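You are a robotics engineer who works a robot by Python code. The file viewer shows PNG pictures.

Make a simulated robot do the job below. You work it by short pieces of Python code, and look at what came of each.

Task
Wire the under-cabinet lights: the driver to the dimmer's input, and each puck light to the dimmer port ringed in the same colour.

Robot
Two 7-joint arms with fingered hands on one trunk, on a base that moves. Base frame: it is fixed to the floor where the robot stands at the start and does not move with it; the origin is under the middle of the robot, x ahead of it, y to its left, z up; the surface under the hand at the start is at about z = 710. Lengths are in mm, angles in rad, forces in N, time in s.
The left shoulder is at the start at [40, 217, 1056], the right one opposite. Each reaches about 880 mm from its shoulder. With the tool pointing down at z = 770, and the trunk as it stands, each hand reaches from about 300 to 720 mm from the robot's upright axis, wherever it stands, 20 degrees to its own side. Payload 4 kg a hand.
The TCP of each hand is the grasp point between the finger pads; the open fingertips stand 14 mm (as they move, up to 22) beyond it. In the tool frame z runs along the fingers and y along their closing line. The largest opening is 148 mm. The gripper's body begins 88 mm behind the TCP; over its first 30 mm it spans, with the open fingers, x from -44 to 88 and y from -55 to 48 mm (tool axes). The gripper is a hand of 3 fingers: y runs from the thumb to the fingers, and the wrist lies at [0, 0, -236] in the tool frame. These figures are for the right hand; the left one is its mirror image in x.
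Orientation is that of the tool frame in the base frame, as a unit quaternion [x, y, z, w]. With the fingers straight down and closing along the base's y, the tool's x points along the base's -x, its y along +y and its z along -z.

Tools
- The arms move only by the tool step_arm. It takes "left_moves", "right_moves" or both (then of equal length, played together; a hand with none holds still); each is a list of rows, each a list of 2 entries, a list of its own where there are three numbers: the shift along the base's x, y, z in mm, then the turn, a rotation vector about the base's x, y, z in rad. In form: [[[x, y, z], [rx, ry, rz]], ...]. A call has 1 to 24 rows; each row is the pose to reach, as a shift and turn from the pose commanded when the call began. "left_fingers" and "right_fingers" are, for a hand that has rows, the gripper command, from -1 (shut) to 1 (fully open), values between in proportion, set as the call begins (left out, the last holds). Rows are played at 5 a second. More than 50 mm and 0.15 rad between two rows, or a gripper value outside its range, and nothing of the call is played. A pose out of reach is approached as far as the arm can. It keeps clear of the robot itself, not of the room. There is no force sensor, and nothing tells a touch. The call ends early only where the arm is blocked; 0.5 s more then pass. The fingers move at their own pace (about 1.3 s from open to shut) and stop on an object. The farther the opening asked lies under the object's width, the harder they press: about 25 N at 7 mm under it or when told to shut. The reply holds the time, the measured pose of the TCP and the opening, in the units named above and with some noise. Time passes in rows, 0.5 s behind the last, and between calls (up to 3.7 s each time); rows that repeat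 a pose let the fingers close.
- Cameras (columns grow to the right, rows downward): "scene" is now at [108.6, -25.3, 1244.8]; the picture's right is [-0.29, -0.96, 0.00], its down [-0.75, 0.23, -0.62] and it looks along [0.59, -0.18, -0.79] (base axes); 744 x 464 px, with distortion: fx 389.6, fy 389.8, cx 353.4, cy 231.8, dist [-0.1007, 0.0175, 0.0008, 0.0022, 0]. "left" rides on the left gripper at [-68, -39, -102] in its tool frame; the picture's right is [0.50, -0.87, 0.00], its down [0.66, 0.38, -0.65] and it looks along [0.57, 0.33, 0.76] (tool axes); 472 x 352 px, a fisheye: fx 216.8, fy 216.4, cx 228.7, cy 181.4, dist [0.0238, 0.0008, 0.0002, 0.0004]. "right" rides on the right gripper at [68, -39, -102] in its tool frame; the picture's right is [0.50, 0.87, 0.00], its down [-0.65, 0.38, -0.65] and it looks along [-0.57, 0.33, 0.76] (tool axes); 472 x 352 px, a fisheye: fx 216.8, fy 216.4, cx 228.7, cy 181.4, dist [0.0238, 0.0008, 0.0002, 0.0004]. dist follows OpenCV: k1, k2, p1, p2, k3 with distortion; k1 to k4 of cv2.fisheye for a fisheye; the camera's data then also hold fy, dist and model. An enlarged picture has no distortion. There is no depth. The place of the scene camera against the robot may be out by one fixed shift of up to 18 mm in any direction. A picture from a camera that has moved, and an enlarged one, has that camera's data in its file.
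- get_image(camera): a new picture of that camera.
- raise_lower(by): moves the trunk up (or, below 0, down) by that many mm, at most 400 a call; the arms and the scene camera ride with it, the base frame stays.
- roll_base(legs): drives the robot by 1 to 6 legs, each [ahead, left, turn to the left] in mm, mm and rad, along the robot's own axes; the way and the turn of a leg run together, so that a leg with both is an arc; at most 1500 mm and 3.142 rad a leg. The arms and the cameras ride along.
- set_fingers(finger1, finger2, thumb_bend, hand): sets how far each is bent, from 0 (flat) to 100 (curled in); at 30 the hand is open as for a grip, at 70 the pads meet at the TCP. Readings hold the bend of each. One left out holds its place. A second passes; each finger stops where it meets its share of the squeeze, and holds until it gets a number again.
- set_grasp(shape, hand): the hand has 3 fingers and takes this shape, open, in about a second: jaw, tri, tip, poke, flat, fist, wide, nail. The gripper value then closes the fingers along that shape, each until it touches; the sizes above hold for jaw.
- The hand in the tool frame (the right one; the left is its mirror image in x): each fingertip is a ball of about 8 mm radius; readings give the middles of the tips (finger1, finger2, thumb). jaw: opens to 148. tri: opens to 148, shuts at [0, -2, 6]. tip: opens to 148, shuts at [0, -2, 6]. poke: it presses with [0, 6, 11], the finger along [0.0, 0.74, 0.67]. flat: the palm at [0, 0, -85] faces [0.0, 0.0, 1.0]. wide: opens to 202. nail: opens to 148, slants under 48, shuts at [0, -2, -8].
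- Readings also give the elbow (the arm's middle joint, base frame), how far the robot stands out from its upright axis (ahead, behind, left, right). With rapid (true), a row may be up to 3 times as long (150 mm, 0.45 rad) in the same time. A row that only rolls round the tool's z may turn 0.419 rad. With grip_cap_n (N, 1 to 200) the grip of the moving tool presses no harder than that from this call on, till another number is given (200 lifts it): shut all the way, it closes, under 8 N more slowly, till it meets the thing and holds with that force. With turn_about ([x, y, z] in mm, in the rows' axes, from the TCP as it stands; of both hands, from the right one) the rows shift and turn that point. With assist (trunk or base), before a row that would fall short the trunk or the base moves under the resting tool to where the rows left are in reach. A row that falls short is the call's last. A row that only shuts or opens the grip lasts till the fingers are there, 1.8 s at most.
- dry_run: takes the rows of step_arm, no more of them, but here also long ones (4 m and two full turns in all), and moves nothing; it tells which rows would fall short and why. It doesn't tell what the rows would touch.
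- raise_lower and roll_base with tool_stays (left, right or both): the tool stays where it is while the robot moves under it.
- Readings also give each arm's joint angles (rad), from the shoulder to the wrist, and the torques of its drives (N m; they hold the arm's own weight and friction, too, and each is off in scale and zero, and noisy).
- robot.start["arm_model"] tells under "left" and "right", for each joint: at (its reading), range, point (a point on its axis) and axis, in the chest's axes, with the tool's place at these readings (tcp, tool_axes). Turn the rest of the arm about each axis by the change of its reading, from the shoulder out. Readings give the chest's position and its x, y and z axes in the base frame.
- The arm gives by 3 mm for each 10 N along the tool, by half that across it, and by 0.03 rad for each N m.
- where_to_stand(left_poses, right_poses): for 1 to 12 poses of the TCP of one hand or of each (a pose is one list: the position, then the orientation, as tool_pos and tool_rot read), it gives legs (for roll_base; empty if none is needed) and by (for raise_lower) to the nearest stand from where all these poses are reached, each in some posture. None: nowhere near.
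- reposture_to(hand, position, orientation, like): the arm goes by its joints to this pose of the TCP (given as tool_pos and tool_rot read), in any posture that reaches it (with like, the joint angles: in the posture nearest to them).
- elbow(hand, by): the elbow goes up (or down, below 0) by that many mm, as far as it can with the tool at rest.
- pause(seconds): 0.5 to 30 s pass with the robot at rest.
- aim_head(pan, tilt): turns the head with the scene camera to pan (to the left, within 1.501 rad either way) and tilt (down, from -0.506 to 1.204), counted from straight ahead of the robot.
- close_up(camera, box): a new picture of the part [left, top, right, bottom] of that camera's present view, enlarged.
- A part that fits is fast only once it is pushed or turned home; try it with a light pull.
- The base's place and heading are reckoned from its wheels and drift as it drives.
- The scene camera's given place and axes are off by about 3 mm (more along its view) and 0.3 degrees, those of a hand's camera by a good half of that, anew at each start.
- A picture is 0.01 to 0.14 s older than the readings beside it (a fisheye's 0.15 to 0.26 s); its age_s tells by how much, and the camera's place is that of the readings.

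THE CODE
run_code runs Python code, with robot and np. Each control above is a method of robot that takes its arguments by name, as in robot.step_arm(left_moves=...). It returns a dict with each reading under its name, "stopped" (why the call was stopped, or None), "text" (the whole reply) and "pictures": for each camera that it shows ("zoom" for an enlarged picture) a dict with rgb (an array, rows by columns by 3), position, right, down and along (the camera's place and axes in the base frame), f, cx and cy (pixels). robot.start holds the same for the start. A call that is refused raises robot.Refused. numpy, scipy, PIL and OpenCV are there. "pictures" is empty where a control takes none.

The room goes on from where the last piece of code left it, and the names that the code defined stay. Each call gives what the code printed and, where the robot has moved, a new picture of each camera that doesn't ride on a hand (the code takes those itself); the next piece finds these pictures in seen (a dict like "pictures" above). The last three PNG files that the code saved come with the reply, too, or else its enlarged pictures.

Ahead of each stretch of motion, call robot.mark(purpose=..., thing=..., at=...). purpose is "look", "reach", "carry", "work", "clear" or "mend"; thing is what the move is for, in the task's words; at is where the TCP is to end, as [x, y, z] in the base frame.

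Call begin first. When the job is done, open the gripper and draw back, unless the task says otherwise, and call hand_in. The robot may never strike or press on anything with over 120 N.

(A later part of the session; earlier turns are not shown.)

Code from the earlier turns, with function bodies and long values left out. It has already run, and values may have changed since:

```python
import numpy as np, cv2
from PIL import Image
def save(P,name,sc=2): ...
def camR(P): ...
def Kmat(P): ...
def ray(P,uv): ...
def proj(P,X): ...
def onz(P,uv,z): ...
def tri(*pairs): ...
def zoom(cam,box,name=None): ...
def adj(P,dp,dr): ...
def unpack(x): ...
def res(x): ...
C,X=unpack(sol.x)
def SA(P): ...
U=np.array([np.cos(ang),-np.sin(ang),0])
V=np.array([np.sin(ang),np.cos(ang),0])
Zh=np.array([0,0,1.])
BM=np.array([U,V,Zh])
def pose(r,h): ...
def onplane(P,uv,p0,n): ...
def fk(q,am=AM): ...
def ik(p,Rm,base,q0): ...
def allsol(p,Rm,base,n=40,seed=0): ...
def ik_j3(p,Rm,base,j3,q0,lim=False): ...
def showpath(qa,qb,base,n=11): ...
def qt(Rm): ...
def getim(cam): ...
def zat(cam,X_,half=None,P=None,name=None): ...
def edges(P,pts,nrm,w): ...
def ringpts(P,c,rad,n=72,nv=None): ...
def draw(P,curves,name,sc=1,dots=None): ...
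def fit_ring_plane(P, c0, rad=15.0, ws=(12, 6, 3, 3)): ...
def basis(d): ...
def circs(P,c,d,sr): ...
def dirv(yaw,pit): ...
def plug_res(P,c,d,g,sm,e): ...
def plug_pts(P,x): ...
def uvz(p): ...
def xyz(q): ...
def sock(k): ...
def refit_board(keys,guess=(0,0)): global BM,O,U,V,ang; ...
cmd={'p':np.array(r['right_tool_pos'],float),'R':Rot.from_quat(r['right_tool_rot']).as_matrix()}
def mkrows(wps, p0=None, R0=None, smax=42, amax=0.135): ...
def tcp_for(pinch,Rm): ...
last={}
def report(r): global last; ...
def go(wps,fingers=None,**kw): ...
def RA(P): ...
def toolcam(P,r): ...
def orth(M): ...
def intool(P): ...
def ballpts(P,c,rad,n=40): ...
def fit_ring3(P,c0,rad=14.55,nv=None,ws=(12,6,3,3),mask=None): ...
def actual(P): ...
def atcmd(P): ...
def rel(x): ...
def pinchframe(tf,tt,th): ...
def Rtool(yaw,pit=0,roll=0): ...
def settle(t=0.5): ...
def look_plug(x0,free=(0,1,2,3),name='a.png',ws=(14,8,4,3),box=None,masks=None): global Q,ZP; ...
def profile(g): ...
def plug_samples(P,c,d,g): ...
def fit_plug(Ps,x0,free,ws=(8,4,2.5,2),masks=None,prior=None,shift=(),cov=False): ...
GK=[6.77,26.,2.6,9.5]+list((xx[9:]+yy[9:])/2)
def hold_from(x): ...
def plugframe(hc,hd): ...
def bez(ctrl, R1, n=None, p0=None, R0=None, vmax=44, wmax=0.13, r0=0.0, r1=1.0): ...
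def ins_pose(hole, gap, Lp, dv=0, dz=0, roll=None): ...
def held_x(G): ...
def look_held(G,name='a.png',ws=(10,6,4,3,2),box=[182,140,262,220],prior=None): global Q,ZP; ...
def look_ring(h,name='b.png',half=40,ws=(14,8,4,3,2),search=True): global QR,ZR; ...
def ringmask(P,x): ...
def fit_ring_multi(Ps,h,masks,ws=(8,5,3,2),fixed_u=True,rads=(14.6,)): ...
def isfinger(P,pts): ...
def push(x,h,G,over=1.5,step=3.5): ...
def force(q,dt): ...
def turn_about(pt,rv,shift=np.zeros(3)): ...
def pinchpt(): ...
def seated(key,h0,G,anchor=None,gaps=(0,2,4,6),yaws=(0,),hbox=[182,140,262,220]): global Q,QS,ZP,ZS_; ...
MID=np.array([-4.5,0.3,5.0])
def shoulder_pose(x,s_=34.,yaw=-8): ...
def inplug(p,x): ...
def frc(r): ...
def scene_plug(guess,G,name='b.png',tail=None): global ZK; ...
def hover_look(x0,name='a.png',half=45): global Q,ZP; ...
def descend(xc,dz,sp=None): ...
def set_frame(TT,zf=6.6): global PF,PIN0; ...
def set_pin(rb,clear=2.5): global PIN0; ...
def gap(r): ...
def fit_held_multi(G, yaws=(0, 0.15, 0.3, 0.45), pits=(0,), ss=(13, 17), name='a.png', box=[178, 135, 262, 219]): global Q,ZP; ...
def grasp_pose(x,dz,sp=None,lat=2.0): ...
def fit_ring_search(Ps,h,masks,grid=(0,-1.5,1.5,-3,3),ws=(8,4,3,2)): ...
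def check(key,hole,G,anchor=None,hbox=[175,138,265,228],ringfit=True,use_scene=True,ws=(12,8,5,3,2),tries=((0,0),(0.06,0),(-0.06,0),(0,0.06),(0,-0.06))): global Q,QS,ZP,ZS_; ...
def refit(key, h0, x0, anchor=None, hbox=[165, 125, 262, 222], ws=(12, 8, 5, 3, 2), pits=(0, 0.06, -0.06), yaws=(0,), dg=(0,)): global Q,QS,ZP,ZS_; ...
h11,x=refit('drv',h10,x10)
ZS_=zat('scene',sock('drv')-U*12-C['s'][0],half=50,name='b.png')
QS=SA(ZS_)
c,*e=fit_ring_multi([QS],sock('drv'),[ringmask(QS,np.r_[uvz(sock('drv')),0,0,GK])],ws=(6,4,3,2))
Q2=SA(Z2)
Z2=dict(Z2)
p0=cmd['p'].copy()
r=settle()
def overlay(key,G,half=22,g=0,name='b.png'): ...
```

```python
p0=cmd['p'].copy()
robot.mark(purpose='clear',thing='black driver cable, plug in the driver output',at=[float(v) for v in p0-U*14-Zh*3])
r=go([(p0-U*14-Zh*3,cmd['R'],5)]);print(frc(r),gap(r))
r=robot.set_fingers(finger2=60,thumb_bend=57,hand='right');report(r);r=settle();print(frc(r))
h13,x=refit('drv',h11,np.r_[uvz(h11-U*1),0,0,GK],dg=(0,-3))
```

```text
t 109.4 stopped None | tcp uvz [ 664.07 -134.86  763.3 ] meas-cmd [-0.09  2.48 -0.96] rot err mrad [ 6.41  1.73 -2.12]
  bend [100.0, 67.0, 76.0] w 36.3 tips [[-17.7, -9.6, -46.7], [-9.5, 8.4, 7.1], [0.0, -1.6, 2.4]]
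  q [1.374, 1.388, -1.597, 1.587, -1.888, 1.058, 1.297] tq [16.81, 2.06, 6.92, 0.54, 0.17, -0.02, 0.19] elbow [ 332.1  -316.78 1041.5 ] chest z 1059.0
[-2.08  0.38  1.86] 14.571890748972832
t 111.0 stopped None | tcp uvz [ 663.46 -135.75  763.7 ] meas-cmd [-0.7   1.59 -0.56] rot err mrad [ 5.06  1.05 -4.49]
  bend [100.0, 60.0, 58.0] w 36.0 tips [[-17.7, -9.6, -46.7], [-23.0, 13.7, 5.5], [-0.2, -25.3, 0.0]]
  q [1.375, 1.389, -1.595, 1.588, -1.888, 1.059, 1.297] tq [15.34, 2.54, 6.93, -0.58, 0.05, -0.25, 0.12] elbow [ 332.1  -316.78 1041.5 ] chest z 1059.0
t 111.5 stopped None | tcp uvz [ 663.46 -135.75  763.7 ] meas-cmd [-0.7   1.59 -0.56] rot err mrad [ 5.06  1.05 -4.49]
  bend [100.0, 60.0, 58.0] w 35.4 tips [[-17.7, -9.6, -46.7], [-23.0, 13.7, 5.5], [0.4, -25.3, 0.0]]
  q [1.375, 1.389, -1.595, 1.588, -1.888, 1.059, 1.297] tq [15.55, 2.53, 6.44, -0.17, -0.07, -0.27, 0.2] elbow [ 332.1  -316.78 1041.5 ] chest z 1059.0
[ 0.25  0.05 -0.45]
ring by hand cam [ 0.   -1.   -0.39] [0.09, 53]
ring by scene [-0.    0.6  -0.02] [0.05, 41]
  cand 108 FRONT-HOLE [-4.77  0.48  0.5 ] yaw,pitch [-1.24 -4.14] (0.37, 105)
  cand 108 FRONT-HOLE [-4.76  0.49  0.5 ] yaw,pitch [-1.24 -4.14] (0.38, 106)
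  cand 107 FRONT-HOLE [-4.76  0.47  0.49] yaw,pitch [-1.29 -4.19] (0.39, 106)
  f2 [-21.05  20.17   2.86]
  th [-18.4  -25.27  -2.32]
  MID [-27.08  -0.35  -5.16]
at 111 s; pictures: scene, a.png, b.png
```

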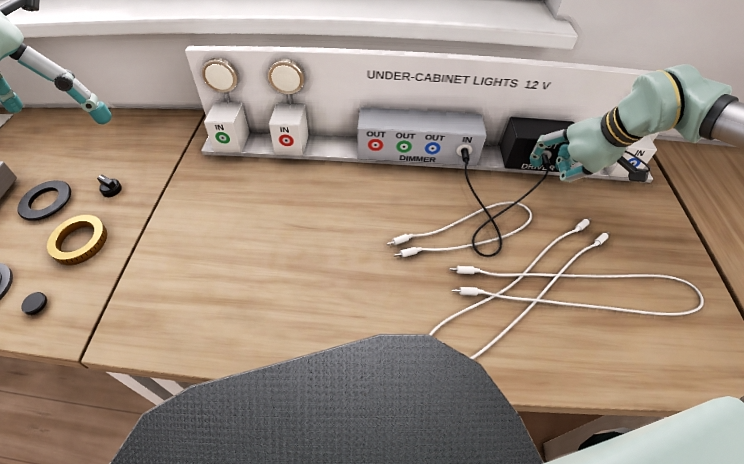

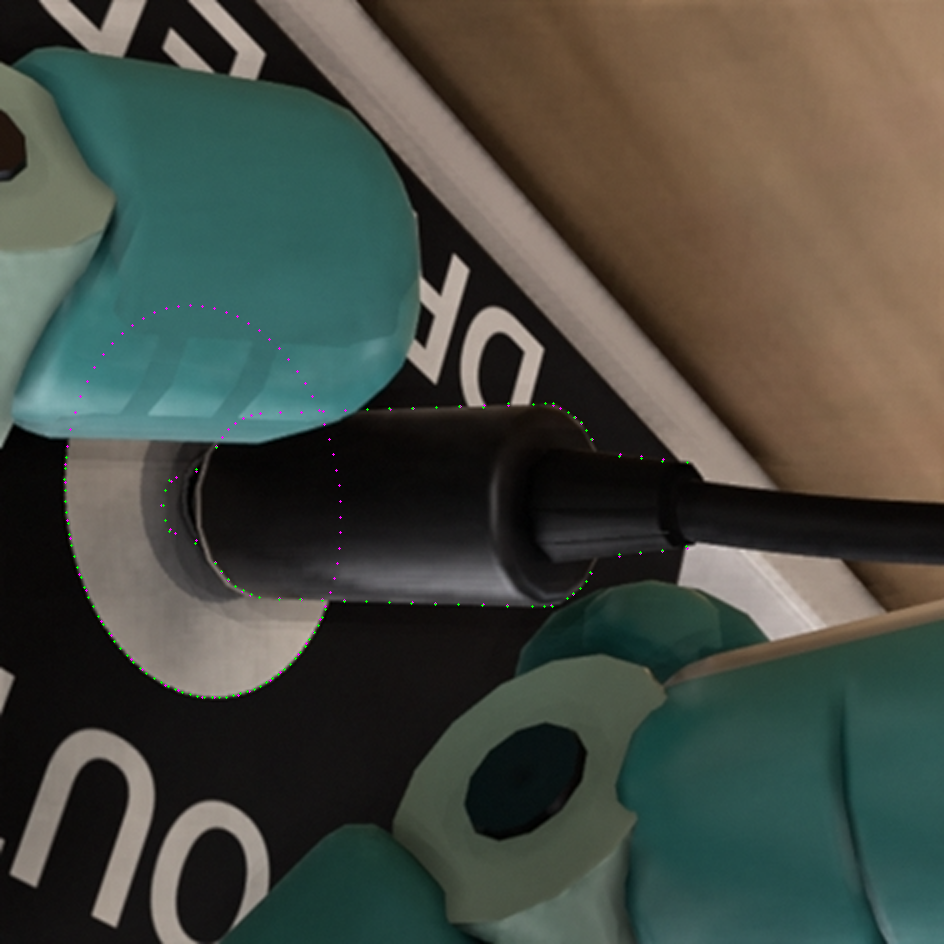

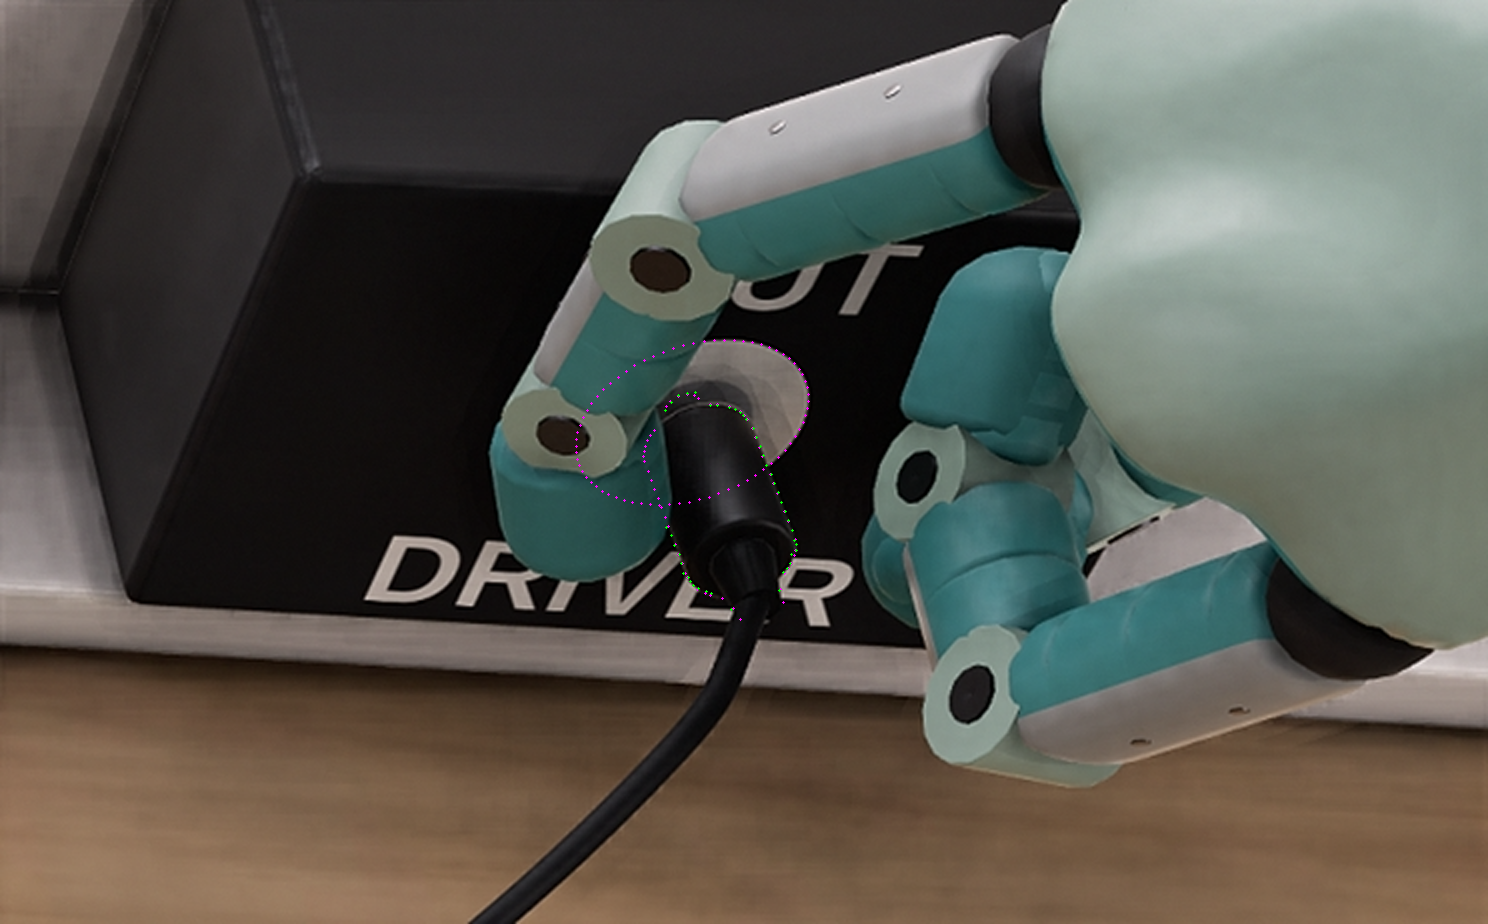

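```python
x13=x.copy()
Rs=Rtool(np.radians(-5));pt=h13-U*(4.77+32.0)+V*0.9-Zh*0.3;ps=pt-Rs@MID
robot.mark(purpose='mend',thing='black driver cable, push the plug home in the driver output',at=[float(v) for v in ps+U*19])
print((ps-cmd['p'])@BM.T)
r=go([(ps,Rs,6)]);r=settle()
h14,x=refit('drv',h13,x13,pits=(0,))
t0b=np.array(r['right_joint torques'])
```

```text
[-4.92  0.63  2.39]
t 112.2 stopped None | tcp uvz [ 658.65 -134.77  765.9 ] meas-cmd [-0.6   1.94 -0.75] rot err mrad [ 8.11 -0.23 -1.05]
  bend [100.0, 60.0, 58.0] w 35.4 tips [[-17.7, -9.6, -46.7], [-23.0, 13.7, 5.5], [0.4, -25.3, 0.0]]
  q [1.375, 1.401, -1.595, 1.646, -1.97, 1.068, 1.459] tq [14.41, 2.48, 6.99, 0.11, -0.12, -0.19, 0.23] elbow [ 327.5  -319.27 1040.1 ] chest z 1059.0
t 112.7 stopped None | tcp uvz [ 658.52 -134.71  765.8 ] meas-cmd [-0.73  2.   -0.85] rot err mrad [ 8.11 -0.23 -1.05]
  bend [100.0, 60.0, 58.0] w 35.4 tips [[-17.7, -9.6, -46.7], [-23.0, 13.7, 5.5], [0.4, -25.3, 0.0]]
  q [1.375, 1.401, -1.595, 1.646, -1.97, 1.068, 1.459] tq [15.42, 2.17, 6.72, -0.44, 0.0, -0.35, 0.17] elbow [ 327.5  -319.27 1040.1 ] chest z 1059.0
ring by hand cam [-0.   -0.17  1.42] [0.08, 57]
ring by scene [-0.    0.54 -0.03] [0.06, 39]
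  cand 108 FRONT-HOLE [-4.79  0.4   0.48] yaw,pitch [-1.4  -4.24] (0.36, 104)
  f2 [-24.01  19.78   3.61]
  th [-25.18 -25.69  -1.86]
  MID [-31.74  -0.11  -4.55]
at 113 s; pictures: scene, a.png, b.png
```

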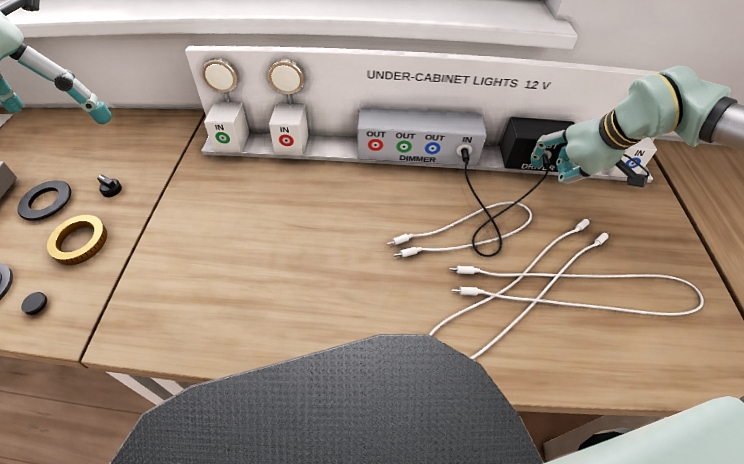

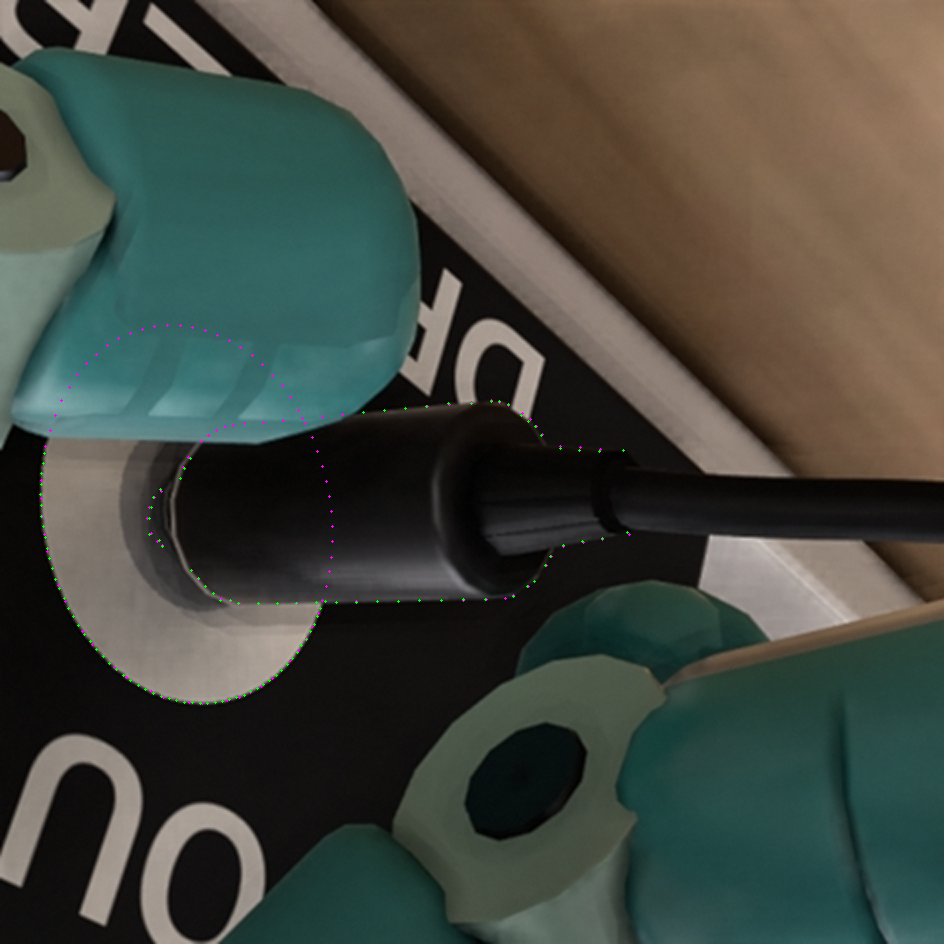

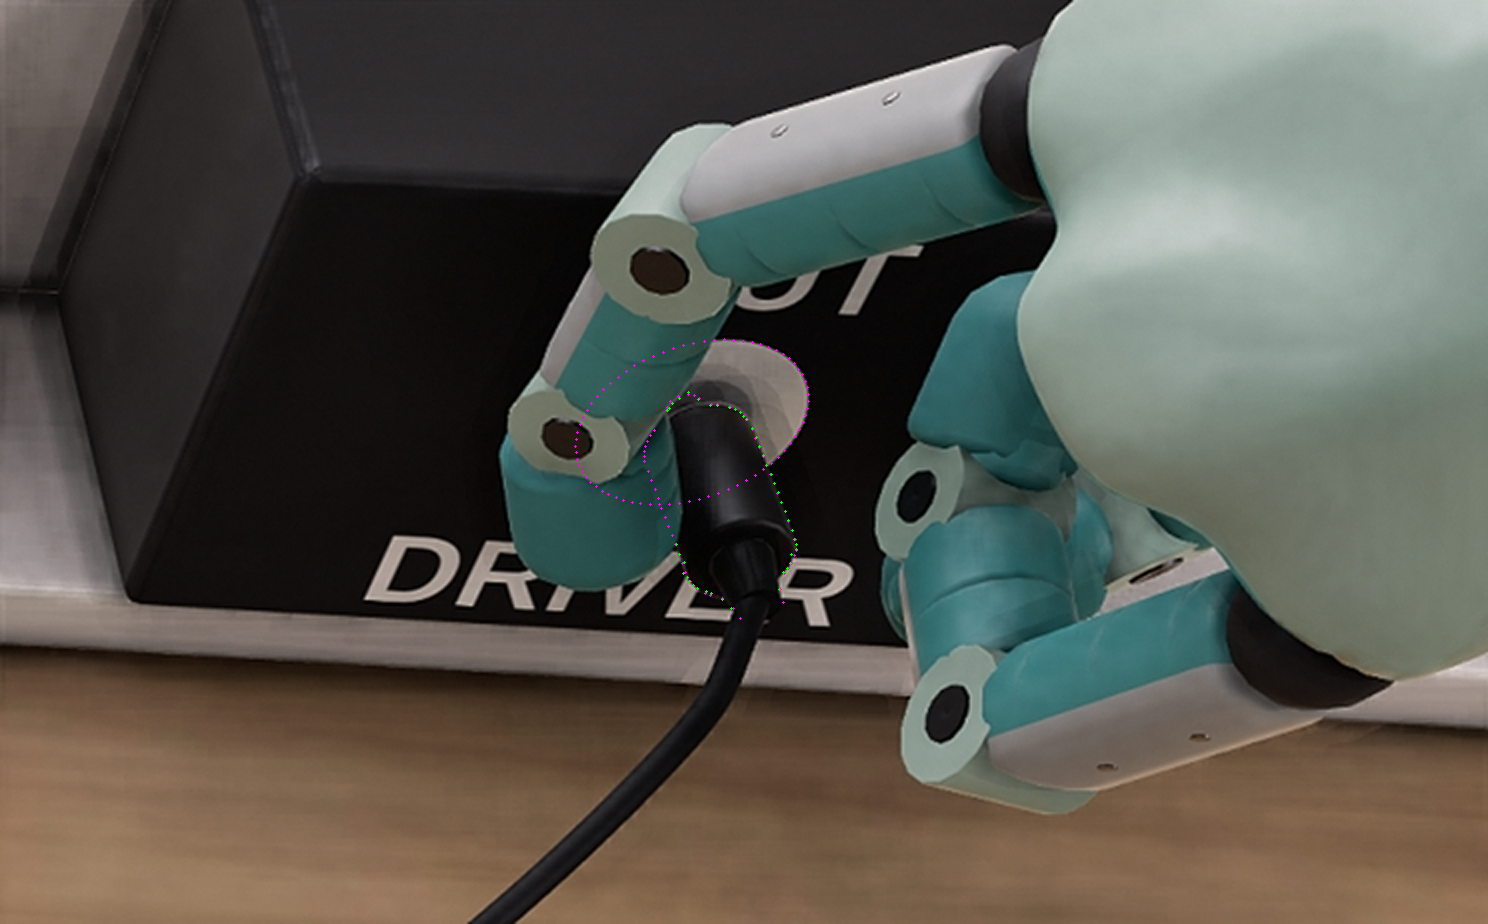

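```python
r=go([(cmd['p']+Zh*1.6,cmd['R'],3)])
r=robot.set_fingers(finger2=70,thumb_bend=70,hand='right');r=settle();print(frc(r),gap(r))
x14=x.copy()
xs0=np.r_[uvz(h14-U*4.8),0,0,GK]
for nm,t in [('f2',last['right_fingertips'][1]),('th',last['right_fingertips'][2])]: print(' ',nm,inplug(t,xs0))
overlay('drv',GK,g=4.8);ZP=zoom('right',[185,145,262,222],'a.png')
```

```text
t 113.4 stopped None | tcp uvz [ 657.11 -133.88  768.2 ] meas-cmd [-2.14  2.84 -0.05] rot err mrad [ 8.11 -0.23 -1.05]
  bend [100.0, 60.0, 58.0] w 35.4 tips [[-17.7, -9.6, -46.7], [-23.0, 13.7, 5.5], [0.4, -25.3, 0.0]]
  q [1.379, 1.401, -1.592, 1.648, -1.974, 1.075, 1.457] tq [15.84, 2.68, 6.6, 0.15, -0.09, -0.22, 0.13] elbow [ 329.41 -318.93 1039.7 ] chest z 1059.0
t 115.0 stopped None | tcp uvz [ 657.37 -133.99  768.2 ] meas-cmd [-1.88  2.72 -0.05] rot err mrad [ 8.11 -0.23 -1.05]
  bend [100.0, 66.0, 70.0] w 35.3 tips [[-17.7, -9.6, -46.7], [-10.4, 7.2, 9.0], [0.3, -4.2, 1.1]]
  q [1.379, 1.401, -1.592, 1.648, -1.972, 1.075, 1.457] tq [14.9, 2.33, 6.3, 0.34, 0.1, -0.07, 0.19] elbow [ 329.84 -319.19 1042.7 ] chest z 1059.0
[-0.92  0.43 -0.57] 17.51741990134392
  f2 [-28.95  10.46  -1.16]
  th [-35.19  -5.72   1.32]
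ring [-0.    0.64  0.04] [0.07, 47]
at 115 s; pictures: scene, b.png, a.png
```

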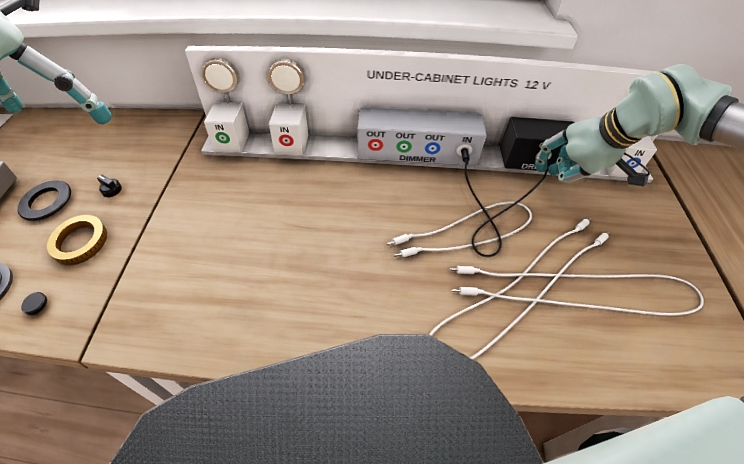

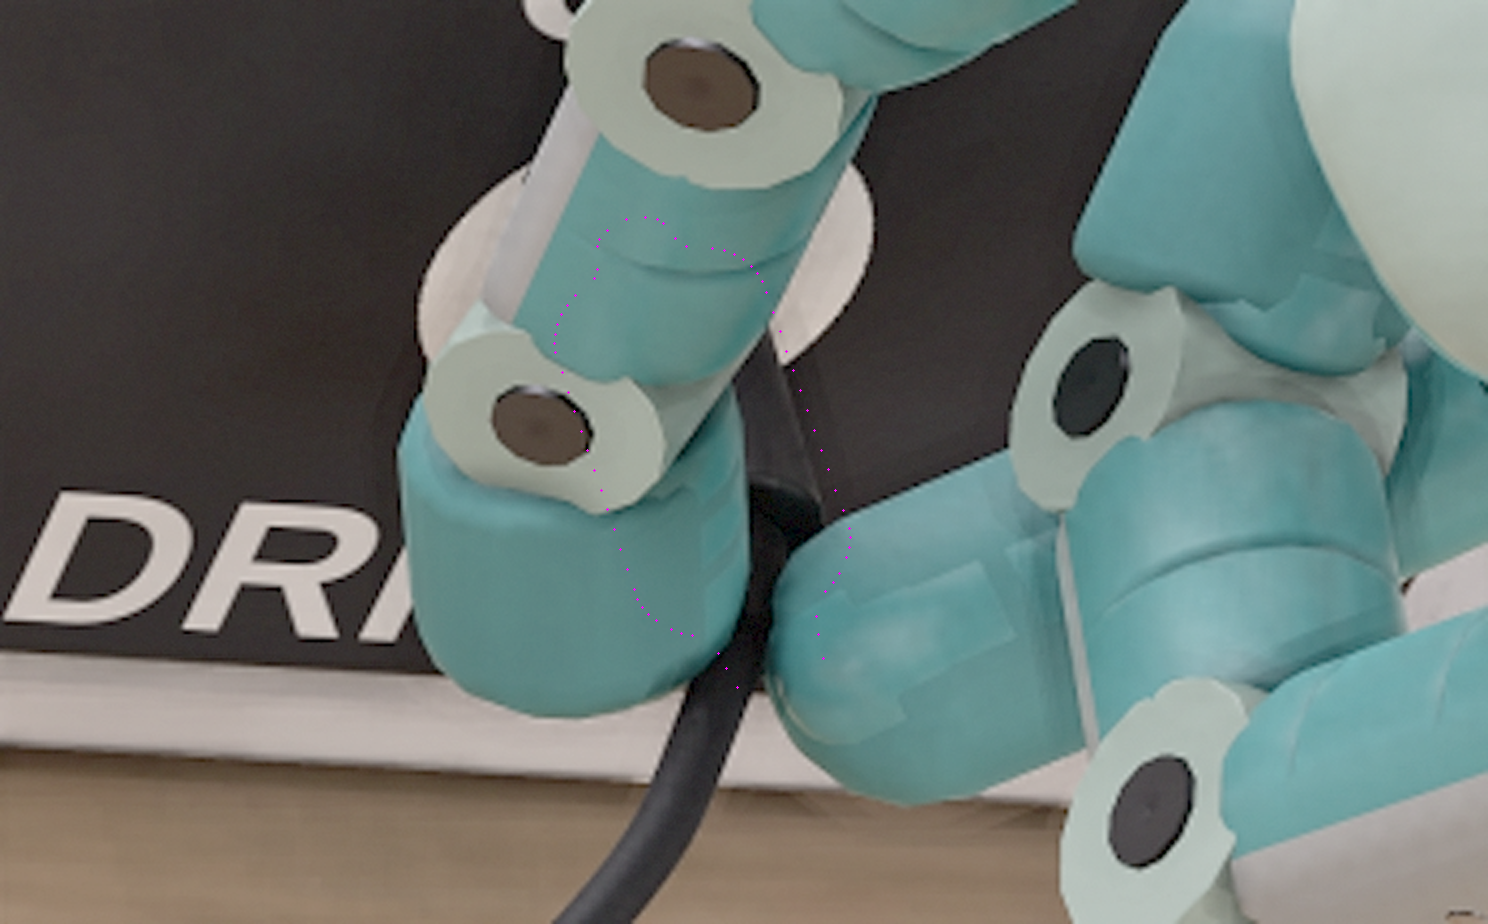

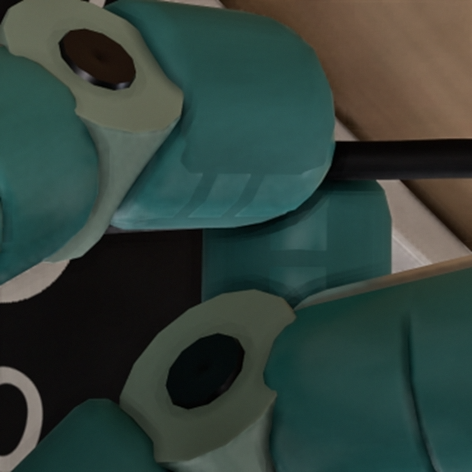

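```python
def circ(Q,c,d,rad,n=40):
    l=np.cross(Zh,d);l/=np.linalg.norm(l);u=np.cross(d,l);a=np.linspace(0,2*np.pi,n,endpoint=False)
    return np.array([proj(Q,c+rad*(np.cos(t)*l+np.sin(t)*u)) for t in a])
def overlay(key,G,half=22,g=0,name='b.png'):
    ZS_=zat('scene',sock(key)-U*12-C['s'][0],half=50);QS=SA(ZS_)
    c,*e=fit_ring_multi([QS],sock(key),[ringmask(QS,np.r_[uvz(sock(key)),0,0,G])],ws=(6,4,3,2));print('ring',(c-sock(key))@BM.T,e)
    Z2=zat('scene',sock(key)-U*22-C['s'][0],half=half);Q2=SA(Z2);Z2=dict(Z2)
    if G is GK: Z2['rgb']=(255*(Z2['rgb']/255.)**0.5).astype(np.uint8)
    f=c-U*g
    draw(Z2,[plug_pts(Q2,np.r_[uvz(f),0,0,G]),circ(Q2,f-U*G[1],U,G[0]),circ(Q2,f-U*(G[1]+G[6]),U,G[5],20)],name,2)
    te=f-U*(G[1]+G[6]);print('px per mm (u,v,z)',[np.round(2*(proj(Q2,te+a)-proj(Q2,te)),1) for a in (U,V,Zh)],'tail end px',2*proj(Q2,te))
overlay('drv',GK,g=4.8,name='a.png')
p0=cmd['p'].copy()
r=go([(p0+U*10.5+Zh*1.2-V*0.8,cmd['R'],2.7)]);r=settle();print(frc(r),gap(r))
overlay('drv',GK,g=4.8)
```

```text
ring [-0.    0.64  0.04] [0.08, 47]
px per mm (u,v,z) [array([ -3.4, -10. ]), array([-15. ,  -0.9]), array([  6., -11.])] tail end px [777.44 666.84]
t 116.4 stopped None | tcp uvz [ 664.35 -134.75  766.4 ] meas-cmd [-5.4   2.76 -3.05] rot err mrad [ 6.43  8.07 -0.59]
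  bend [100.0, 67.0, 70.0] w 32.0 tips [[-17.7, -9.6, -46.7], [-7.7, 10.1, 7.6], [0.6, -1.9, -3.7]]
  q [1.379, 1.381, -1.588, 1.602, -1.95, 1.087, 1.419] tq [20.95, 2.14, 9.63, -2.79, -0.88, -2.64, 0.23] elbow [ 336.19 -315.14 1041.2 ] chest z 1059.8
t 116.9 stopped None | tcp uvz [ 665.91 -135.96  766.  ] meas-cmd [-3.84  1.56 -3.45] rot err mrad [ 6.83  8.26 -2.54]
  bend [100.0, 67.0, 69.0] w 31.0 tips [[-17.7, -9.6, -46.7], [-7.3, 11.2, 7.8], [0.1, -1.0, -3.7]]
  q [1.379, 1.381, -1.588, 1.6, -1.951, 1.086, 1.419] tq [21.08, 1.67, 9.6, -1.26, -0.63, -2.36, 0.28] elbow [ 336.19 -315.14 1041.2 ] chest z 1059.8
[9.11 2.28 3.31] 18.326210737629314
ring [-0.    0.55  0.09] [0.1, 47]
px per mm (u,v,z) [array([ -3.4, -10. ]), array([-15. ,  -0.8]), array([  6., -11.])] tail end px [771.39 665.84]
at 117 s; pictures: scene, a.png, b.png
```

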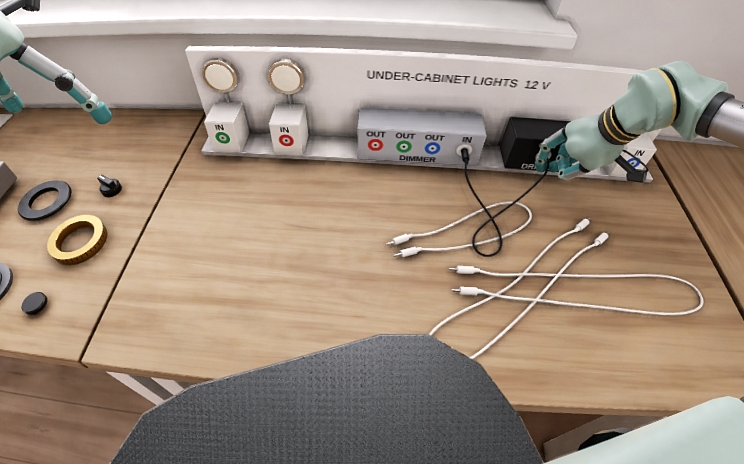

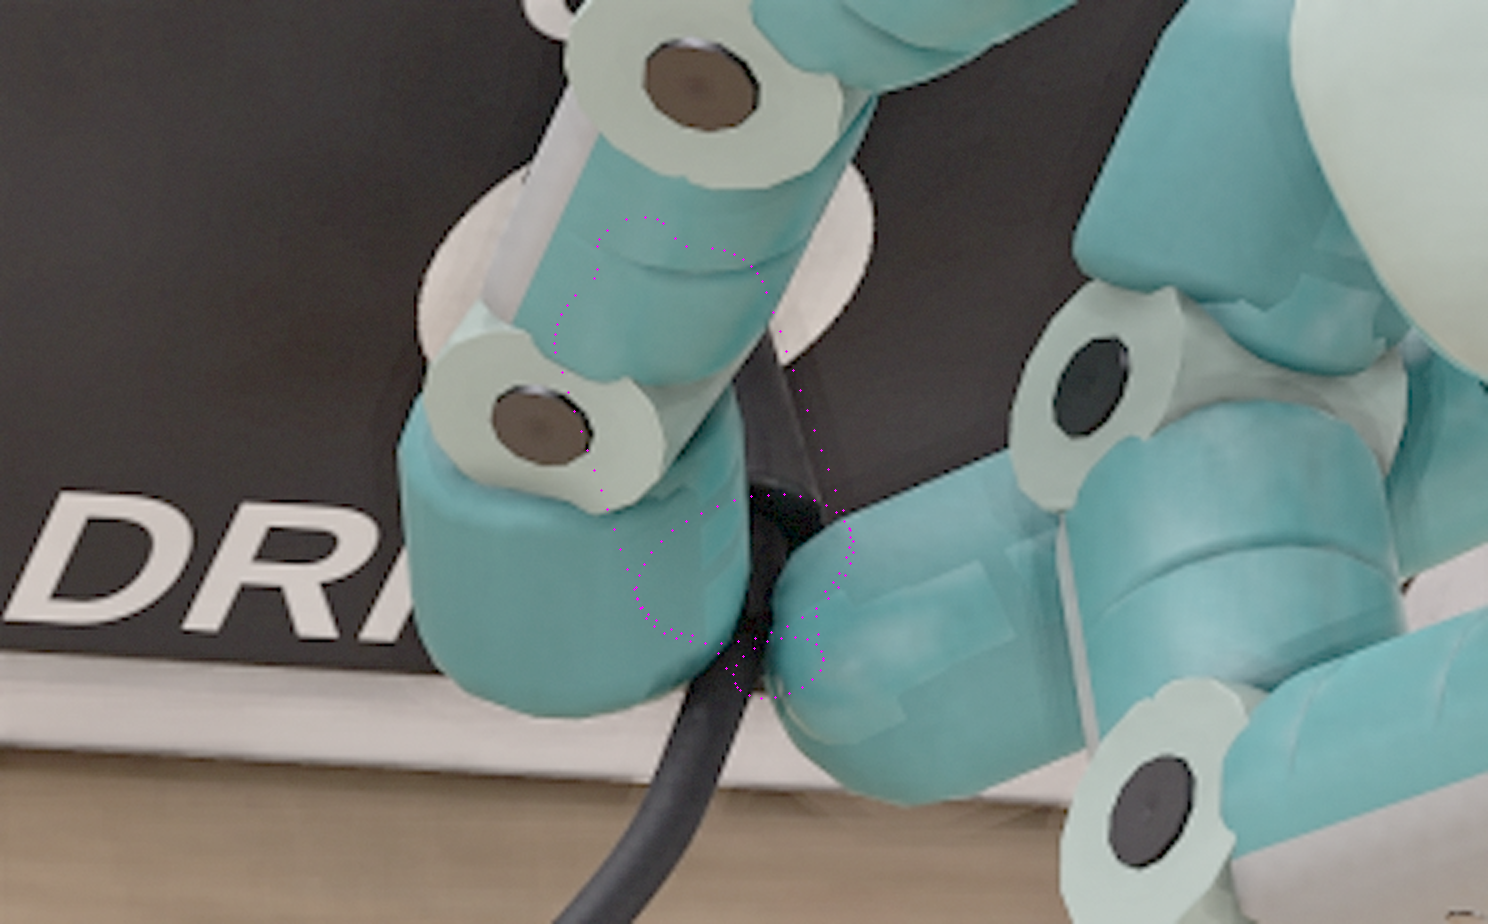

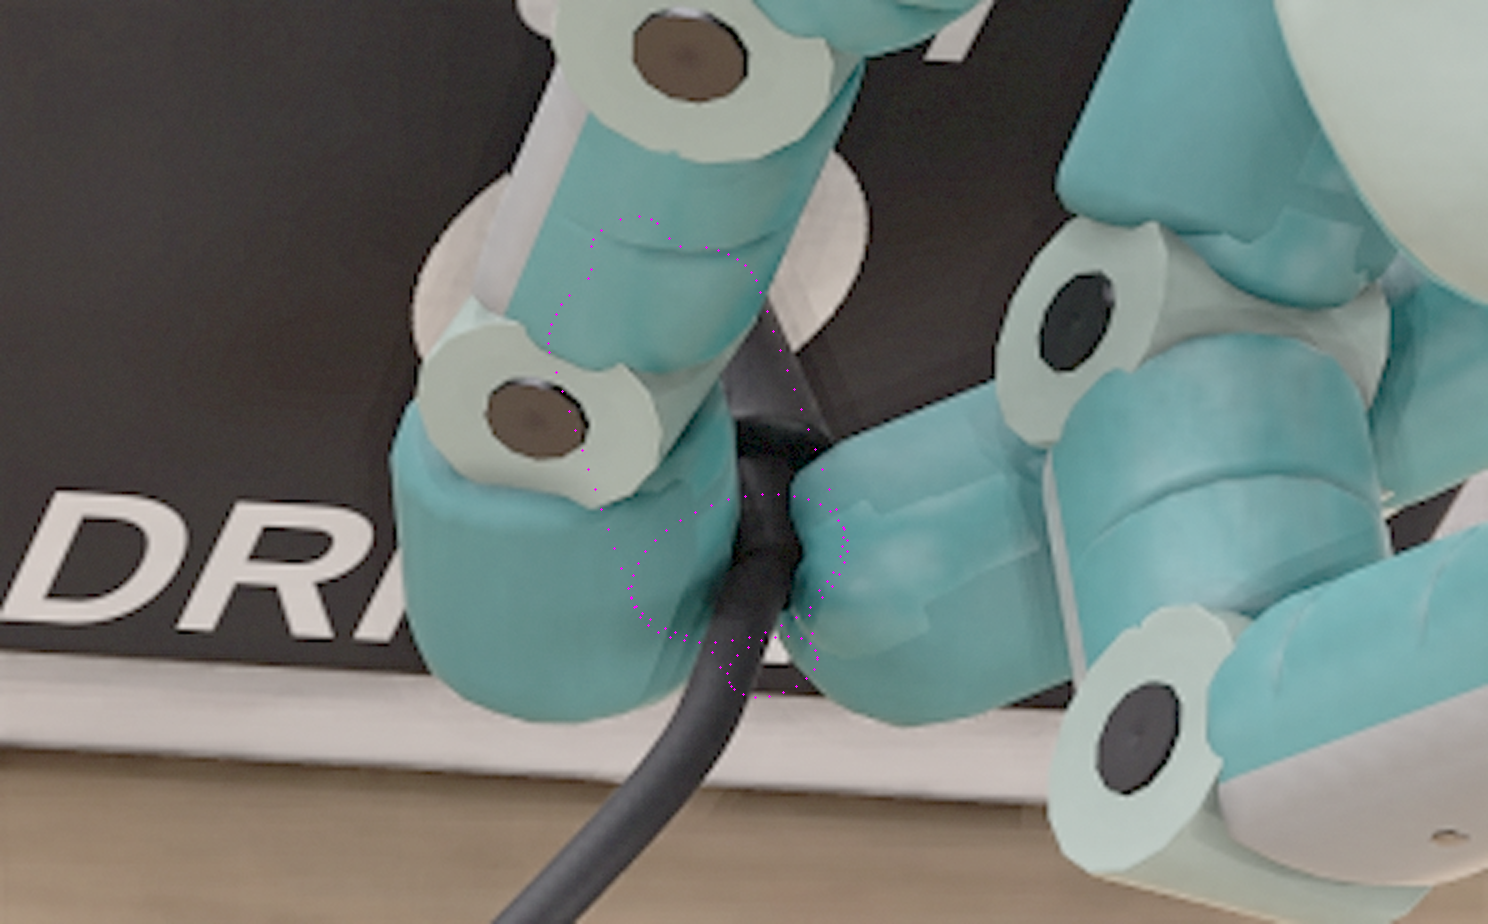

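```python
ZP=zoom('right',[175,135,270,230]);Q=atcmd(ZP)
hh,*e=fit_ring_multi([Q],h14,[ringmask(Q,np.r_[uvz(h14-U*2),0,0,GK])],ws=(24,16,10,5,3,2));print((hh-h14)@BM.T,e)
# better: use measured pose offset along u
du_=(pose(last,'right')[0]-cmd['p'])@U+0.7;print(du_)
Q=dict(Q);Q['position']=Q['position']+U*du_
hh,*e=fit_ring_multi([Q],h14,[ringmask(Q,np.r_[uvz(h14-U*2),0,0,GK])],ws=(24,16,10,5,3,2));print((hh-h14)@BM.T,e)
import cv2
im=cv2.resize((255*(ZP['rgb']/255.)**0.5).astype(np.uint8),None,fx=2,fy=2,interpolation=cv2.INTER_CUBIC)
for du,col in [(0,(255,0,0)),(4.8,(0,255,255))]:
    dz,dv=np.linalg.solve([[6,-15],[-11,-0.8]],[-6+3.4*du,-88+10*du]);L=4.8-du+35.84
    d=(U*L-V*dv-Zh*dz);d/=np.linalg.norm(d);f=hh-d*(4.8-du);xx=np.r_[uvz(f),np.arctan2(d@V,d@U),np.arcsin(d[2]),GK];print(du,dv,dz,np.degrees(xx[3:5]))
    for p in np.r_[plug_pts(Q,xx),circ(Q,f-d*35.84,d,2.77,20)]: cv2.circle(im,tuple(int(round(2*v+.5)) for v in p),2,col,-1)
for p in ringpts(Q,hh,14.6)[0]: cv2.circle(im,tuple(int(round(2*v+.5)) for v in p),1,(255,0,255),-1)
Image.fromarray(im).save('a.png')
```

```text
[ 0.   -2.46  3.42] [0.18, 30]
-3.1362877959372177
[0.   0.3  1.93] [0.05, 29]
0 3.498233215547703 7.745583038869257 [ -4.92 -10.75]
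4.8 0.7448763250883391 3.5821908127208477 [-1.19 -5.71]
at 117 s; pictures: a.png
```

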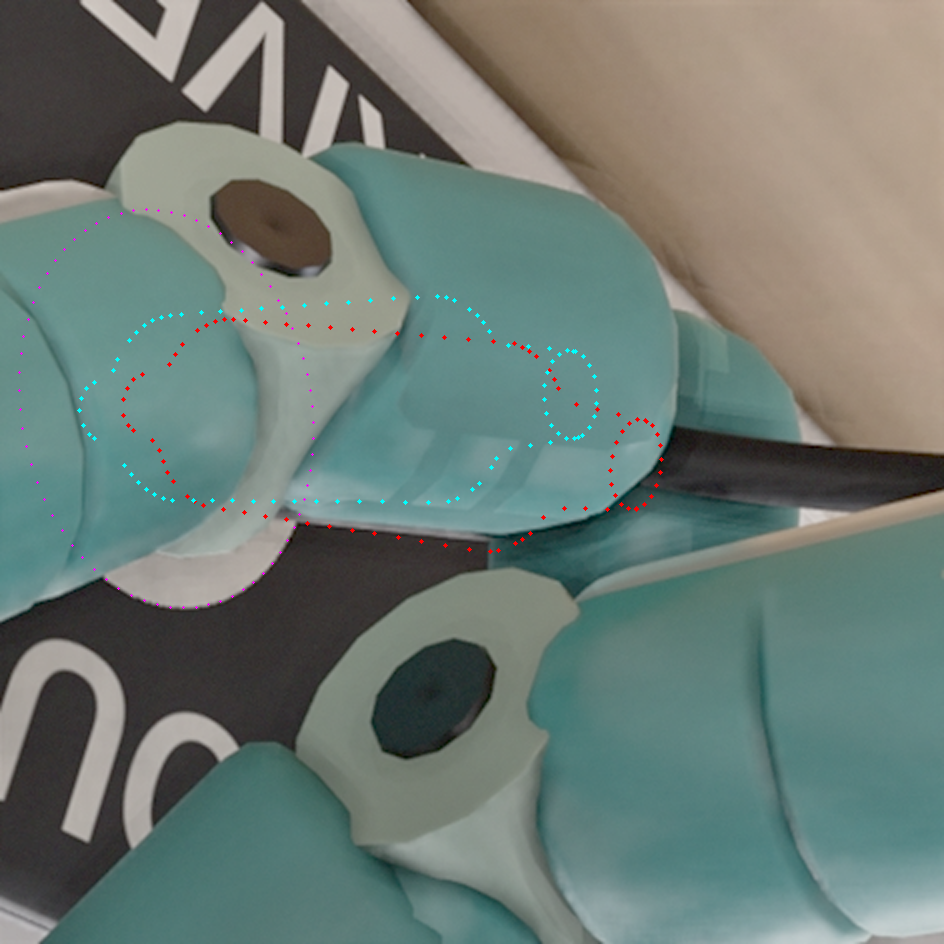

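```python
def both(key,h0,G,cands,g0=4.8,du_off=0.7,hbox=[175,135,270,230]):
    # overlay candidate poses (gap,dv,dz of the tail end) in both cameras
    global ZP,Q
    ZP=zoom('right',hbox);Q=dict(atcmd(ZP));Q['position']=Q['position']+U*((pose(last,'right')[0]-cmd['p'])@U+du_off)
    hh,*e=fit_ring_multi([Q],h0,[ringmask(Q,np.r_[uvz(h0-U*2),0,0,G])],ws=(24,16,10,5,3,2));print('hand ring',(hh-h0)@BM.T,e)
    ZS_=zat('scene',sock(key)-U*12-C['s'][0],half=50);QS=SA(ZS_)
    c,*e=fit_ring_multi([QS],sock(key),[ringmask(QS,np.r_[uvz(sock(key)),0,0,G])],ws=(6,4,3,2));print('scene ring',(c-sock(key))@BM.T,e)
    Z2=zat('scene',sock(key)-U*22-C['s'][0],half=22);Q2=SA(Z2)
    for Z,P,h,nm in ((ZP,Q,hh,'a.png'),(Z2,Q2,c,'b.png')):
        im=cv2.resize((255*(Z['rgb']/255.)**(0.5 if G is GK else 1)).astype(np.uint8),None,fx=2,fy=2,interpolation=cv2.INTER_CUBIC)
        for (g,dv,dz),col in zip(cands,[(255,0,0),(0,255,255),(255,255,0)]):
            L=G[1]+G[6];d=(U*(L+g)-V*dv-Zh*dz);d/=np.linalg.norm(d);f=h-d*g;xx=np.r_[uvz(f),np.arctan2(d@V,d@U),np.arcsin(d[2]),G]
            for p in np.r_[plug_pts(P,xx),circ(P,f-d*L,d,G[5],20),circ(P,f-d*G[1],d,G[0],40)]: cv2.circle(im,tuple(int(round(2*v+.5)) for v in p),2,col,-1)
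        for p in ringpts(P,h,14.6)[0]: cv2.circle(im,tuple(int(round(2*v+.5)) for v in p),1,(255,0,255),-1)
        Image.fromarray(im).save(nm)
    return hh
p0=cmd['p'].copy()
r=go([(p0-Zh*6.5-V*1.5,cmd['R'],2.3)]);r=settle();print(frc(r),gap(r))
hh=both('drv',h14,GK,[(4.5,0,0),(0,0,0)])
```

```text
t 117.8 stopped None | tcp uvz [ 666.06 -136.87  762.7 ] meas-cmd [-3.69  2.15 -0.25] rot err mrad [ 8.06  4.53 -0.65]
  bend [100.0, 68.0, 75.0] w 29.9 tips [[-17.7, -9.6, -46.7], [-5.6, 10.6, 6.5], [0.0, 1.1, -5.7]]
  q [1.365, 1.381, -1.588, 1.595, -1.944, 1.061, 1.421] tq [16.98, 2.47, 7.84, -1.79, -0.35, -1.43, 0.16] elbow [ 333.46 -315.59 1036.7 ] chest z 1059.9
t 118.3 stopped None | tcp uvz [ 666.04 -137.09  762.5 ] meas-cmd [-3.71  1.93 -0.45] rot err mrad [ 8.06  4.53 -0.65]
  bend [100.0, 68.0, 75.0] w 29.9 tips [[-17.7, -9.6, -46.7], [-5.6, 10.6, 6.5], [0.0, 1.1, -5.7]]
  q [1.363, 1.381, -1.588, 1.593, -1.944, 1.061, 1.419] tq [17.62, 2.4, 7.54, -1.76, -0.52, -1.23, 0.25] elbow [ 333.46 -315.59 1036.7 ] chest z 1059.8
[ 5.34  0.1  -0.09] 16.445364088398893
hand ring [-0.    0.68 -0.64] [0.1, 35]
scene ring [-0.    0.56  0.01] [0.09, 51]
at 118 s; pictures: scene, a.png, b.png
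```

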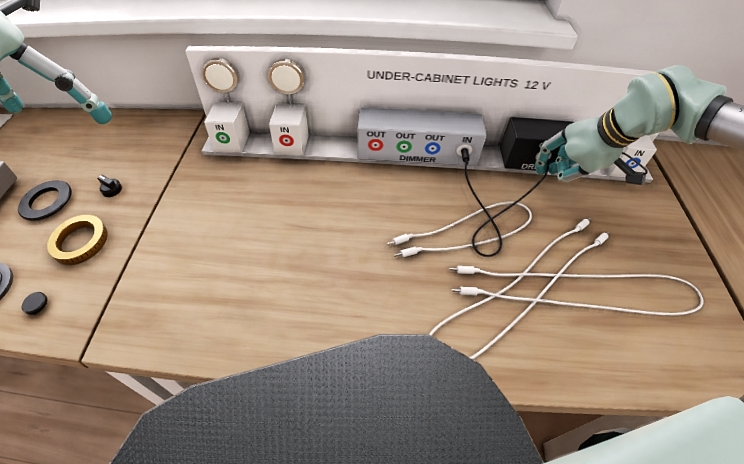

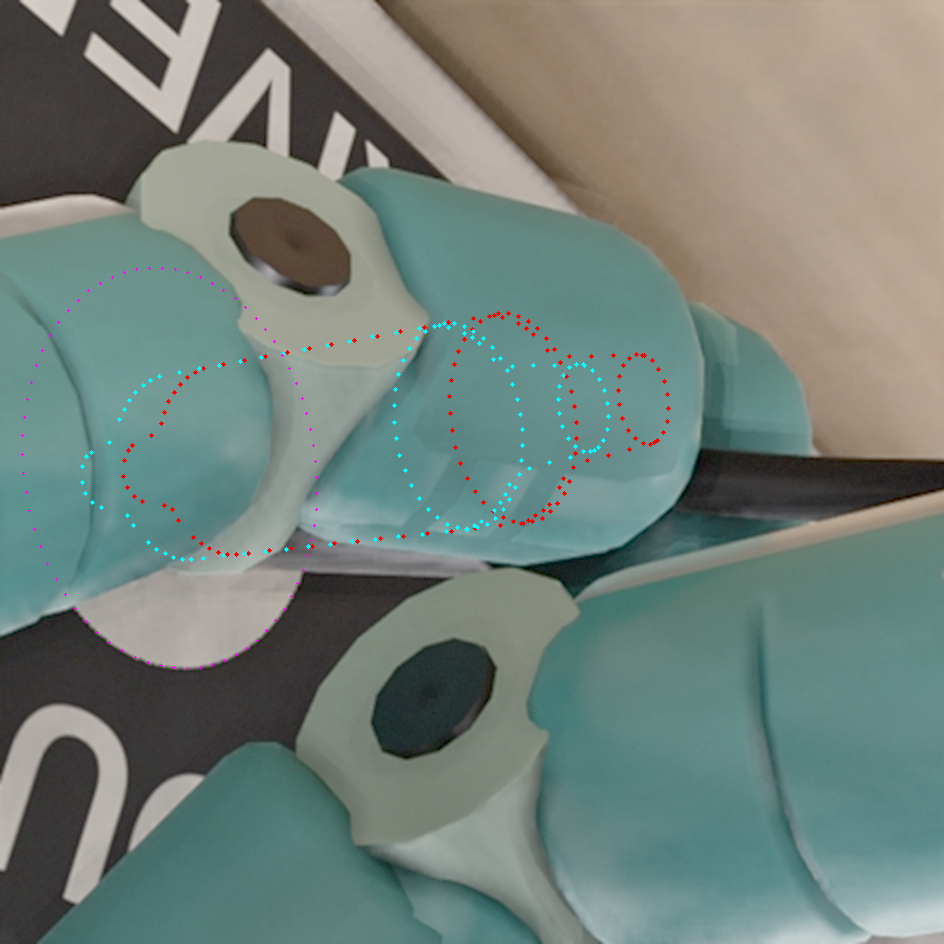

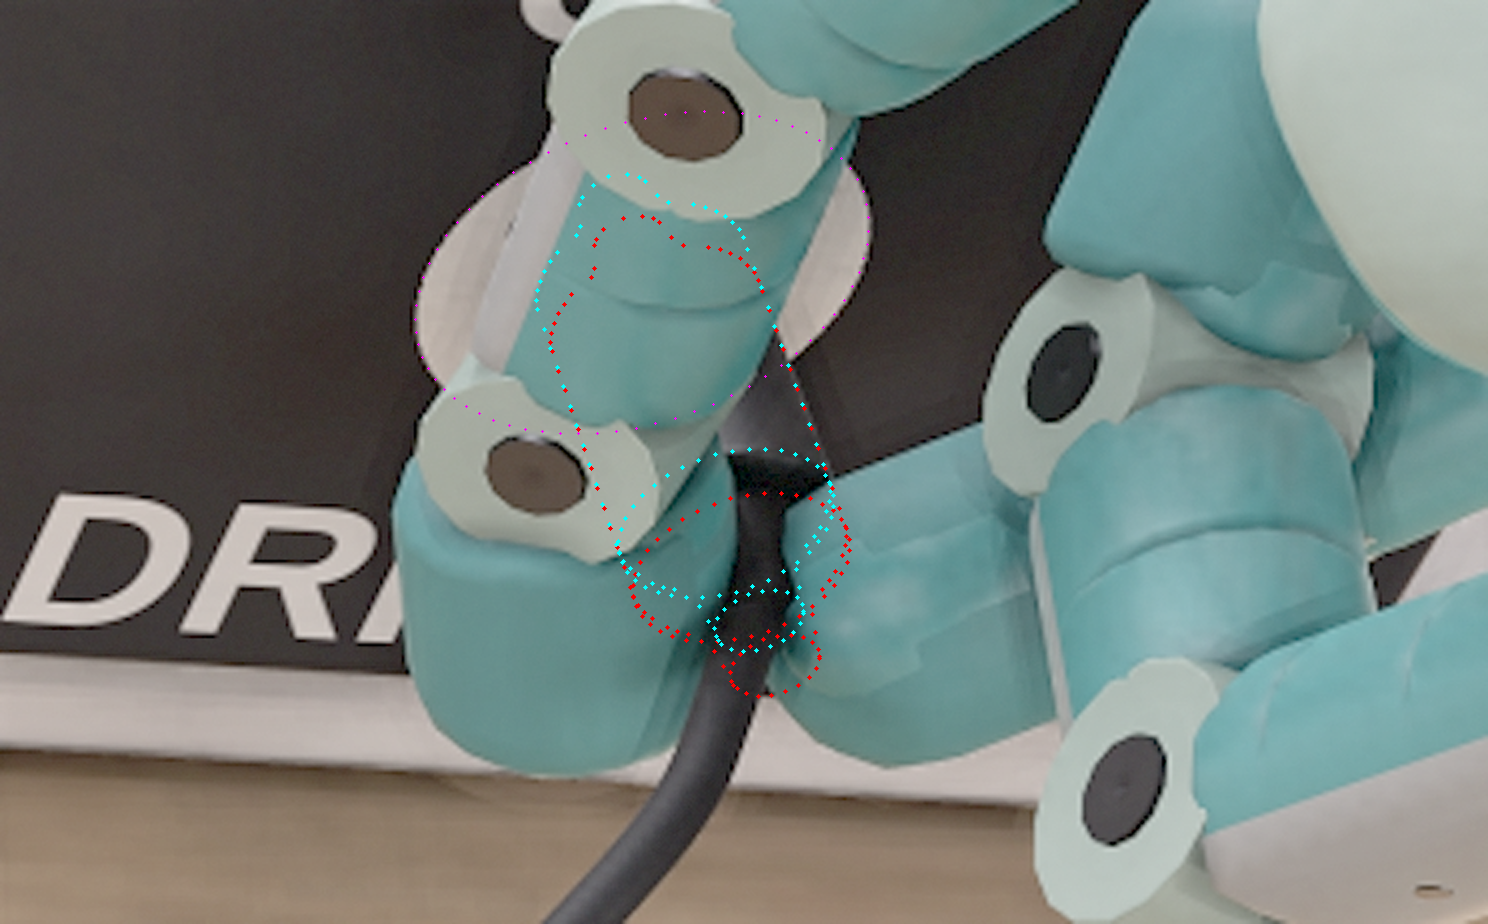

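```python
p0=cmd['p'].copy()
r=go([(p0-Zh*4-V*1.8+U*0.5,cmd['R'],2.3),(p0-Zh*4.5-V*1.8+U*5.5,cmd['R'],2.6)]);r=settle();print(frc(r),gap(r))
hh=both('drv',h14,GK,[(4.5,0,0),(0,0,0)])
```

```text
t 119.7 stopped None | tcp uvz [ 669.36 -139.74  755.7 ] meas-cmd [-5.88  1.07 -2.75] rot err mrad [ 6.83  8.26 -2.54]
  bend [100.0, 71.0, 71.0] w 33.7 tips [[-17.7, -9.6, -46.7], [-1.7, 7.9, 4.9], [0.2, -2.0, -1.2]]
  q [1.353, 1.368, -1.59, 1.564, -1.929, 1.049, 1.403] tq [20.23, 1.77, 9.24, -1.72, -0.58, -2.65, 0.21] elbow [ 338.3  -314.51 1037.4 ] chest z 1059.8
t 120.2 stopped None | tcp uvz [ 669.42 -139.61  755.6 ] meas-cmd [-5.83  1.2  -2.85] rot err mrad [ 6.83  8.26 -2.54]
  bend [100.0, 71.0, 71.0] w 33.7 tips [[-17.7, -9.6, -46.7], [-1.7, 7.9, 4.9], [0.2, -2.0, -1.2]]
  q [1.351, 1.368, -1.59, 1.564, -1.929, 1.049, 1.403] tq [20.36, 2.03, 9.46, -2.02, -0.67, -2.58, 0.22] elbow [ 338.3  -314.51 1037.4 ] chest z 1059.8
[10.74  2.13  2.05] 11.78261431092438
hand ring [-0.    1.62  1.16] [0.08, 25]
scene ring [-0.    0.54  0.18] [0.06, 38]
at 120 s; pictures: scene, a.png, b.png
```

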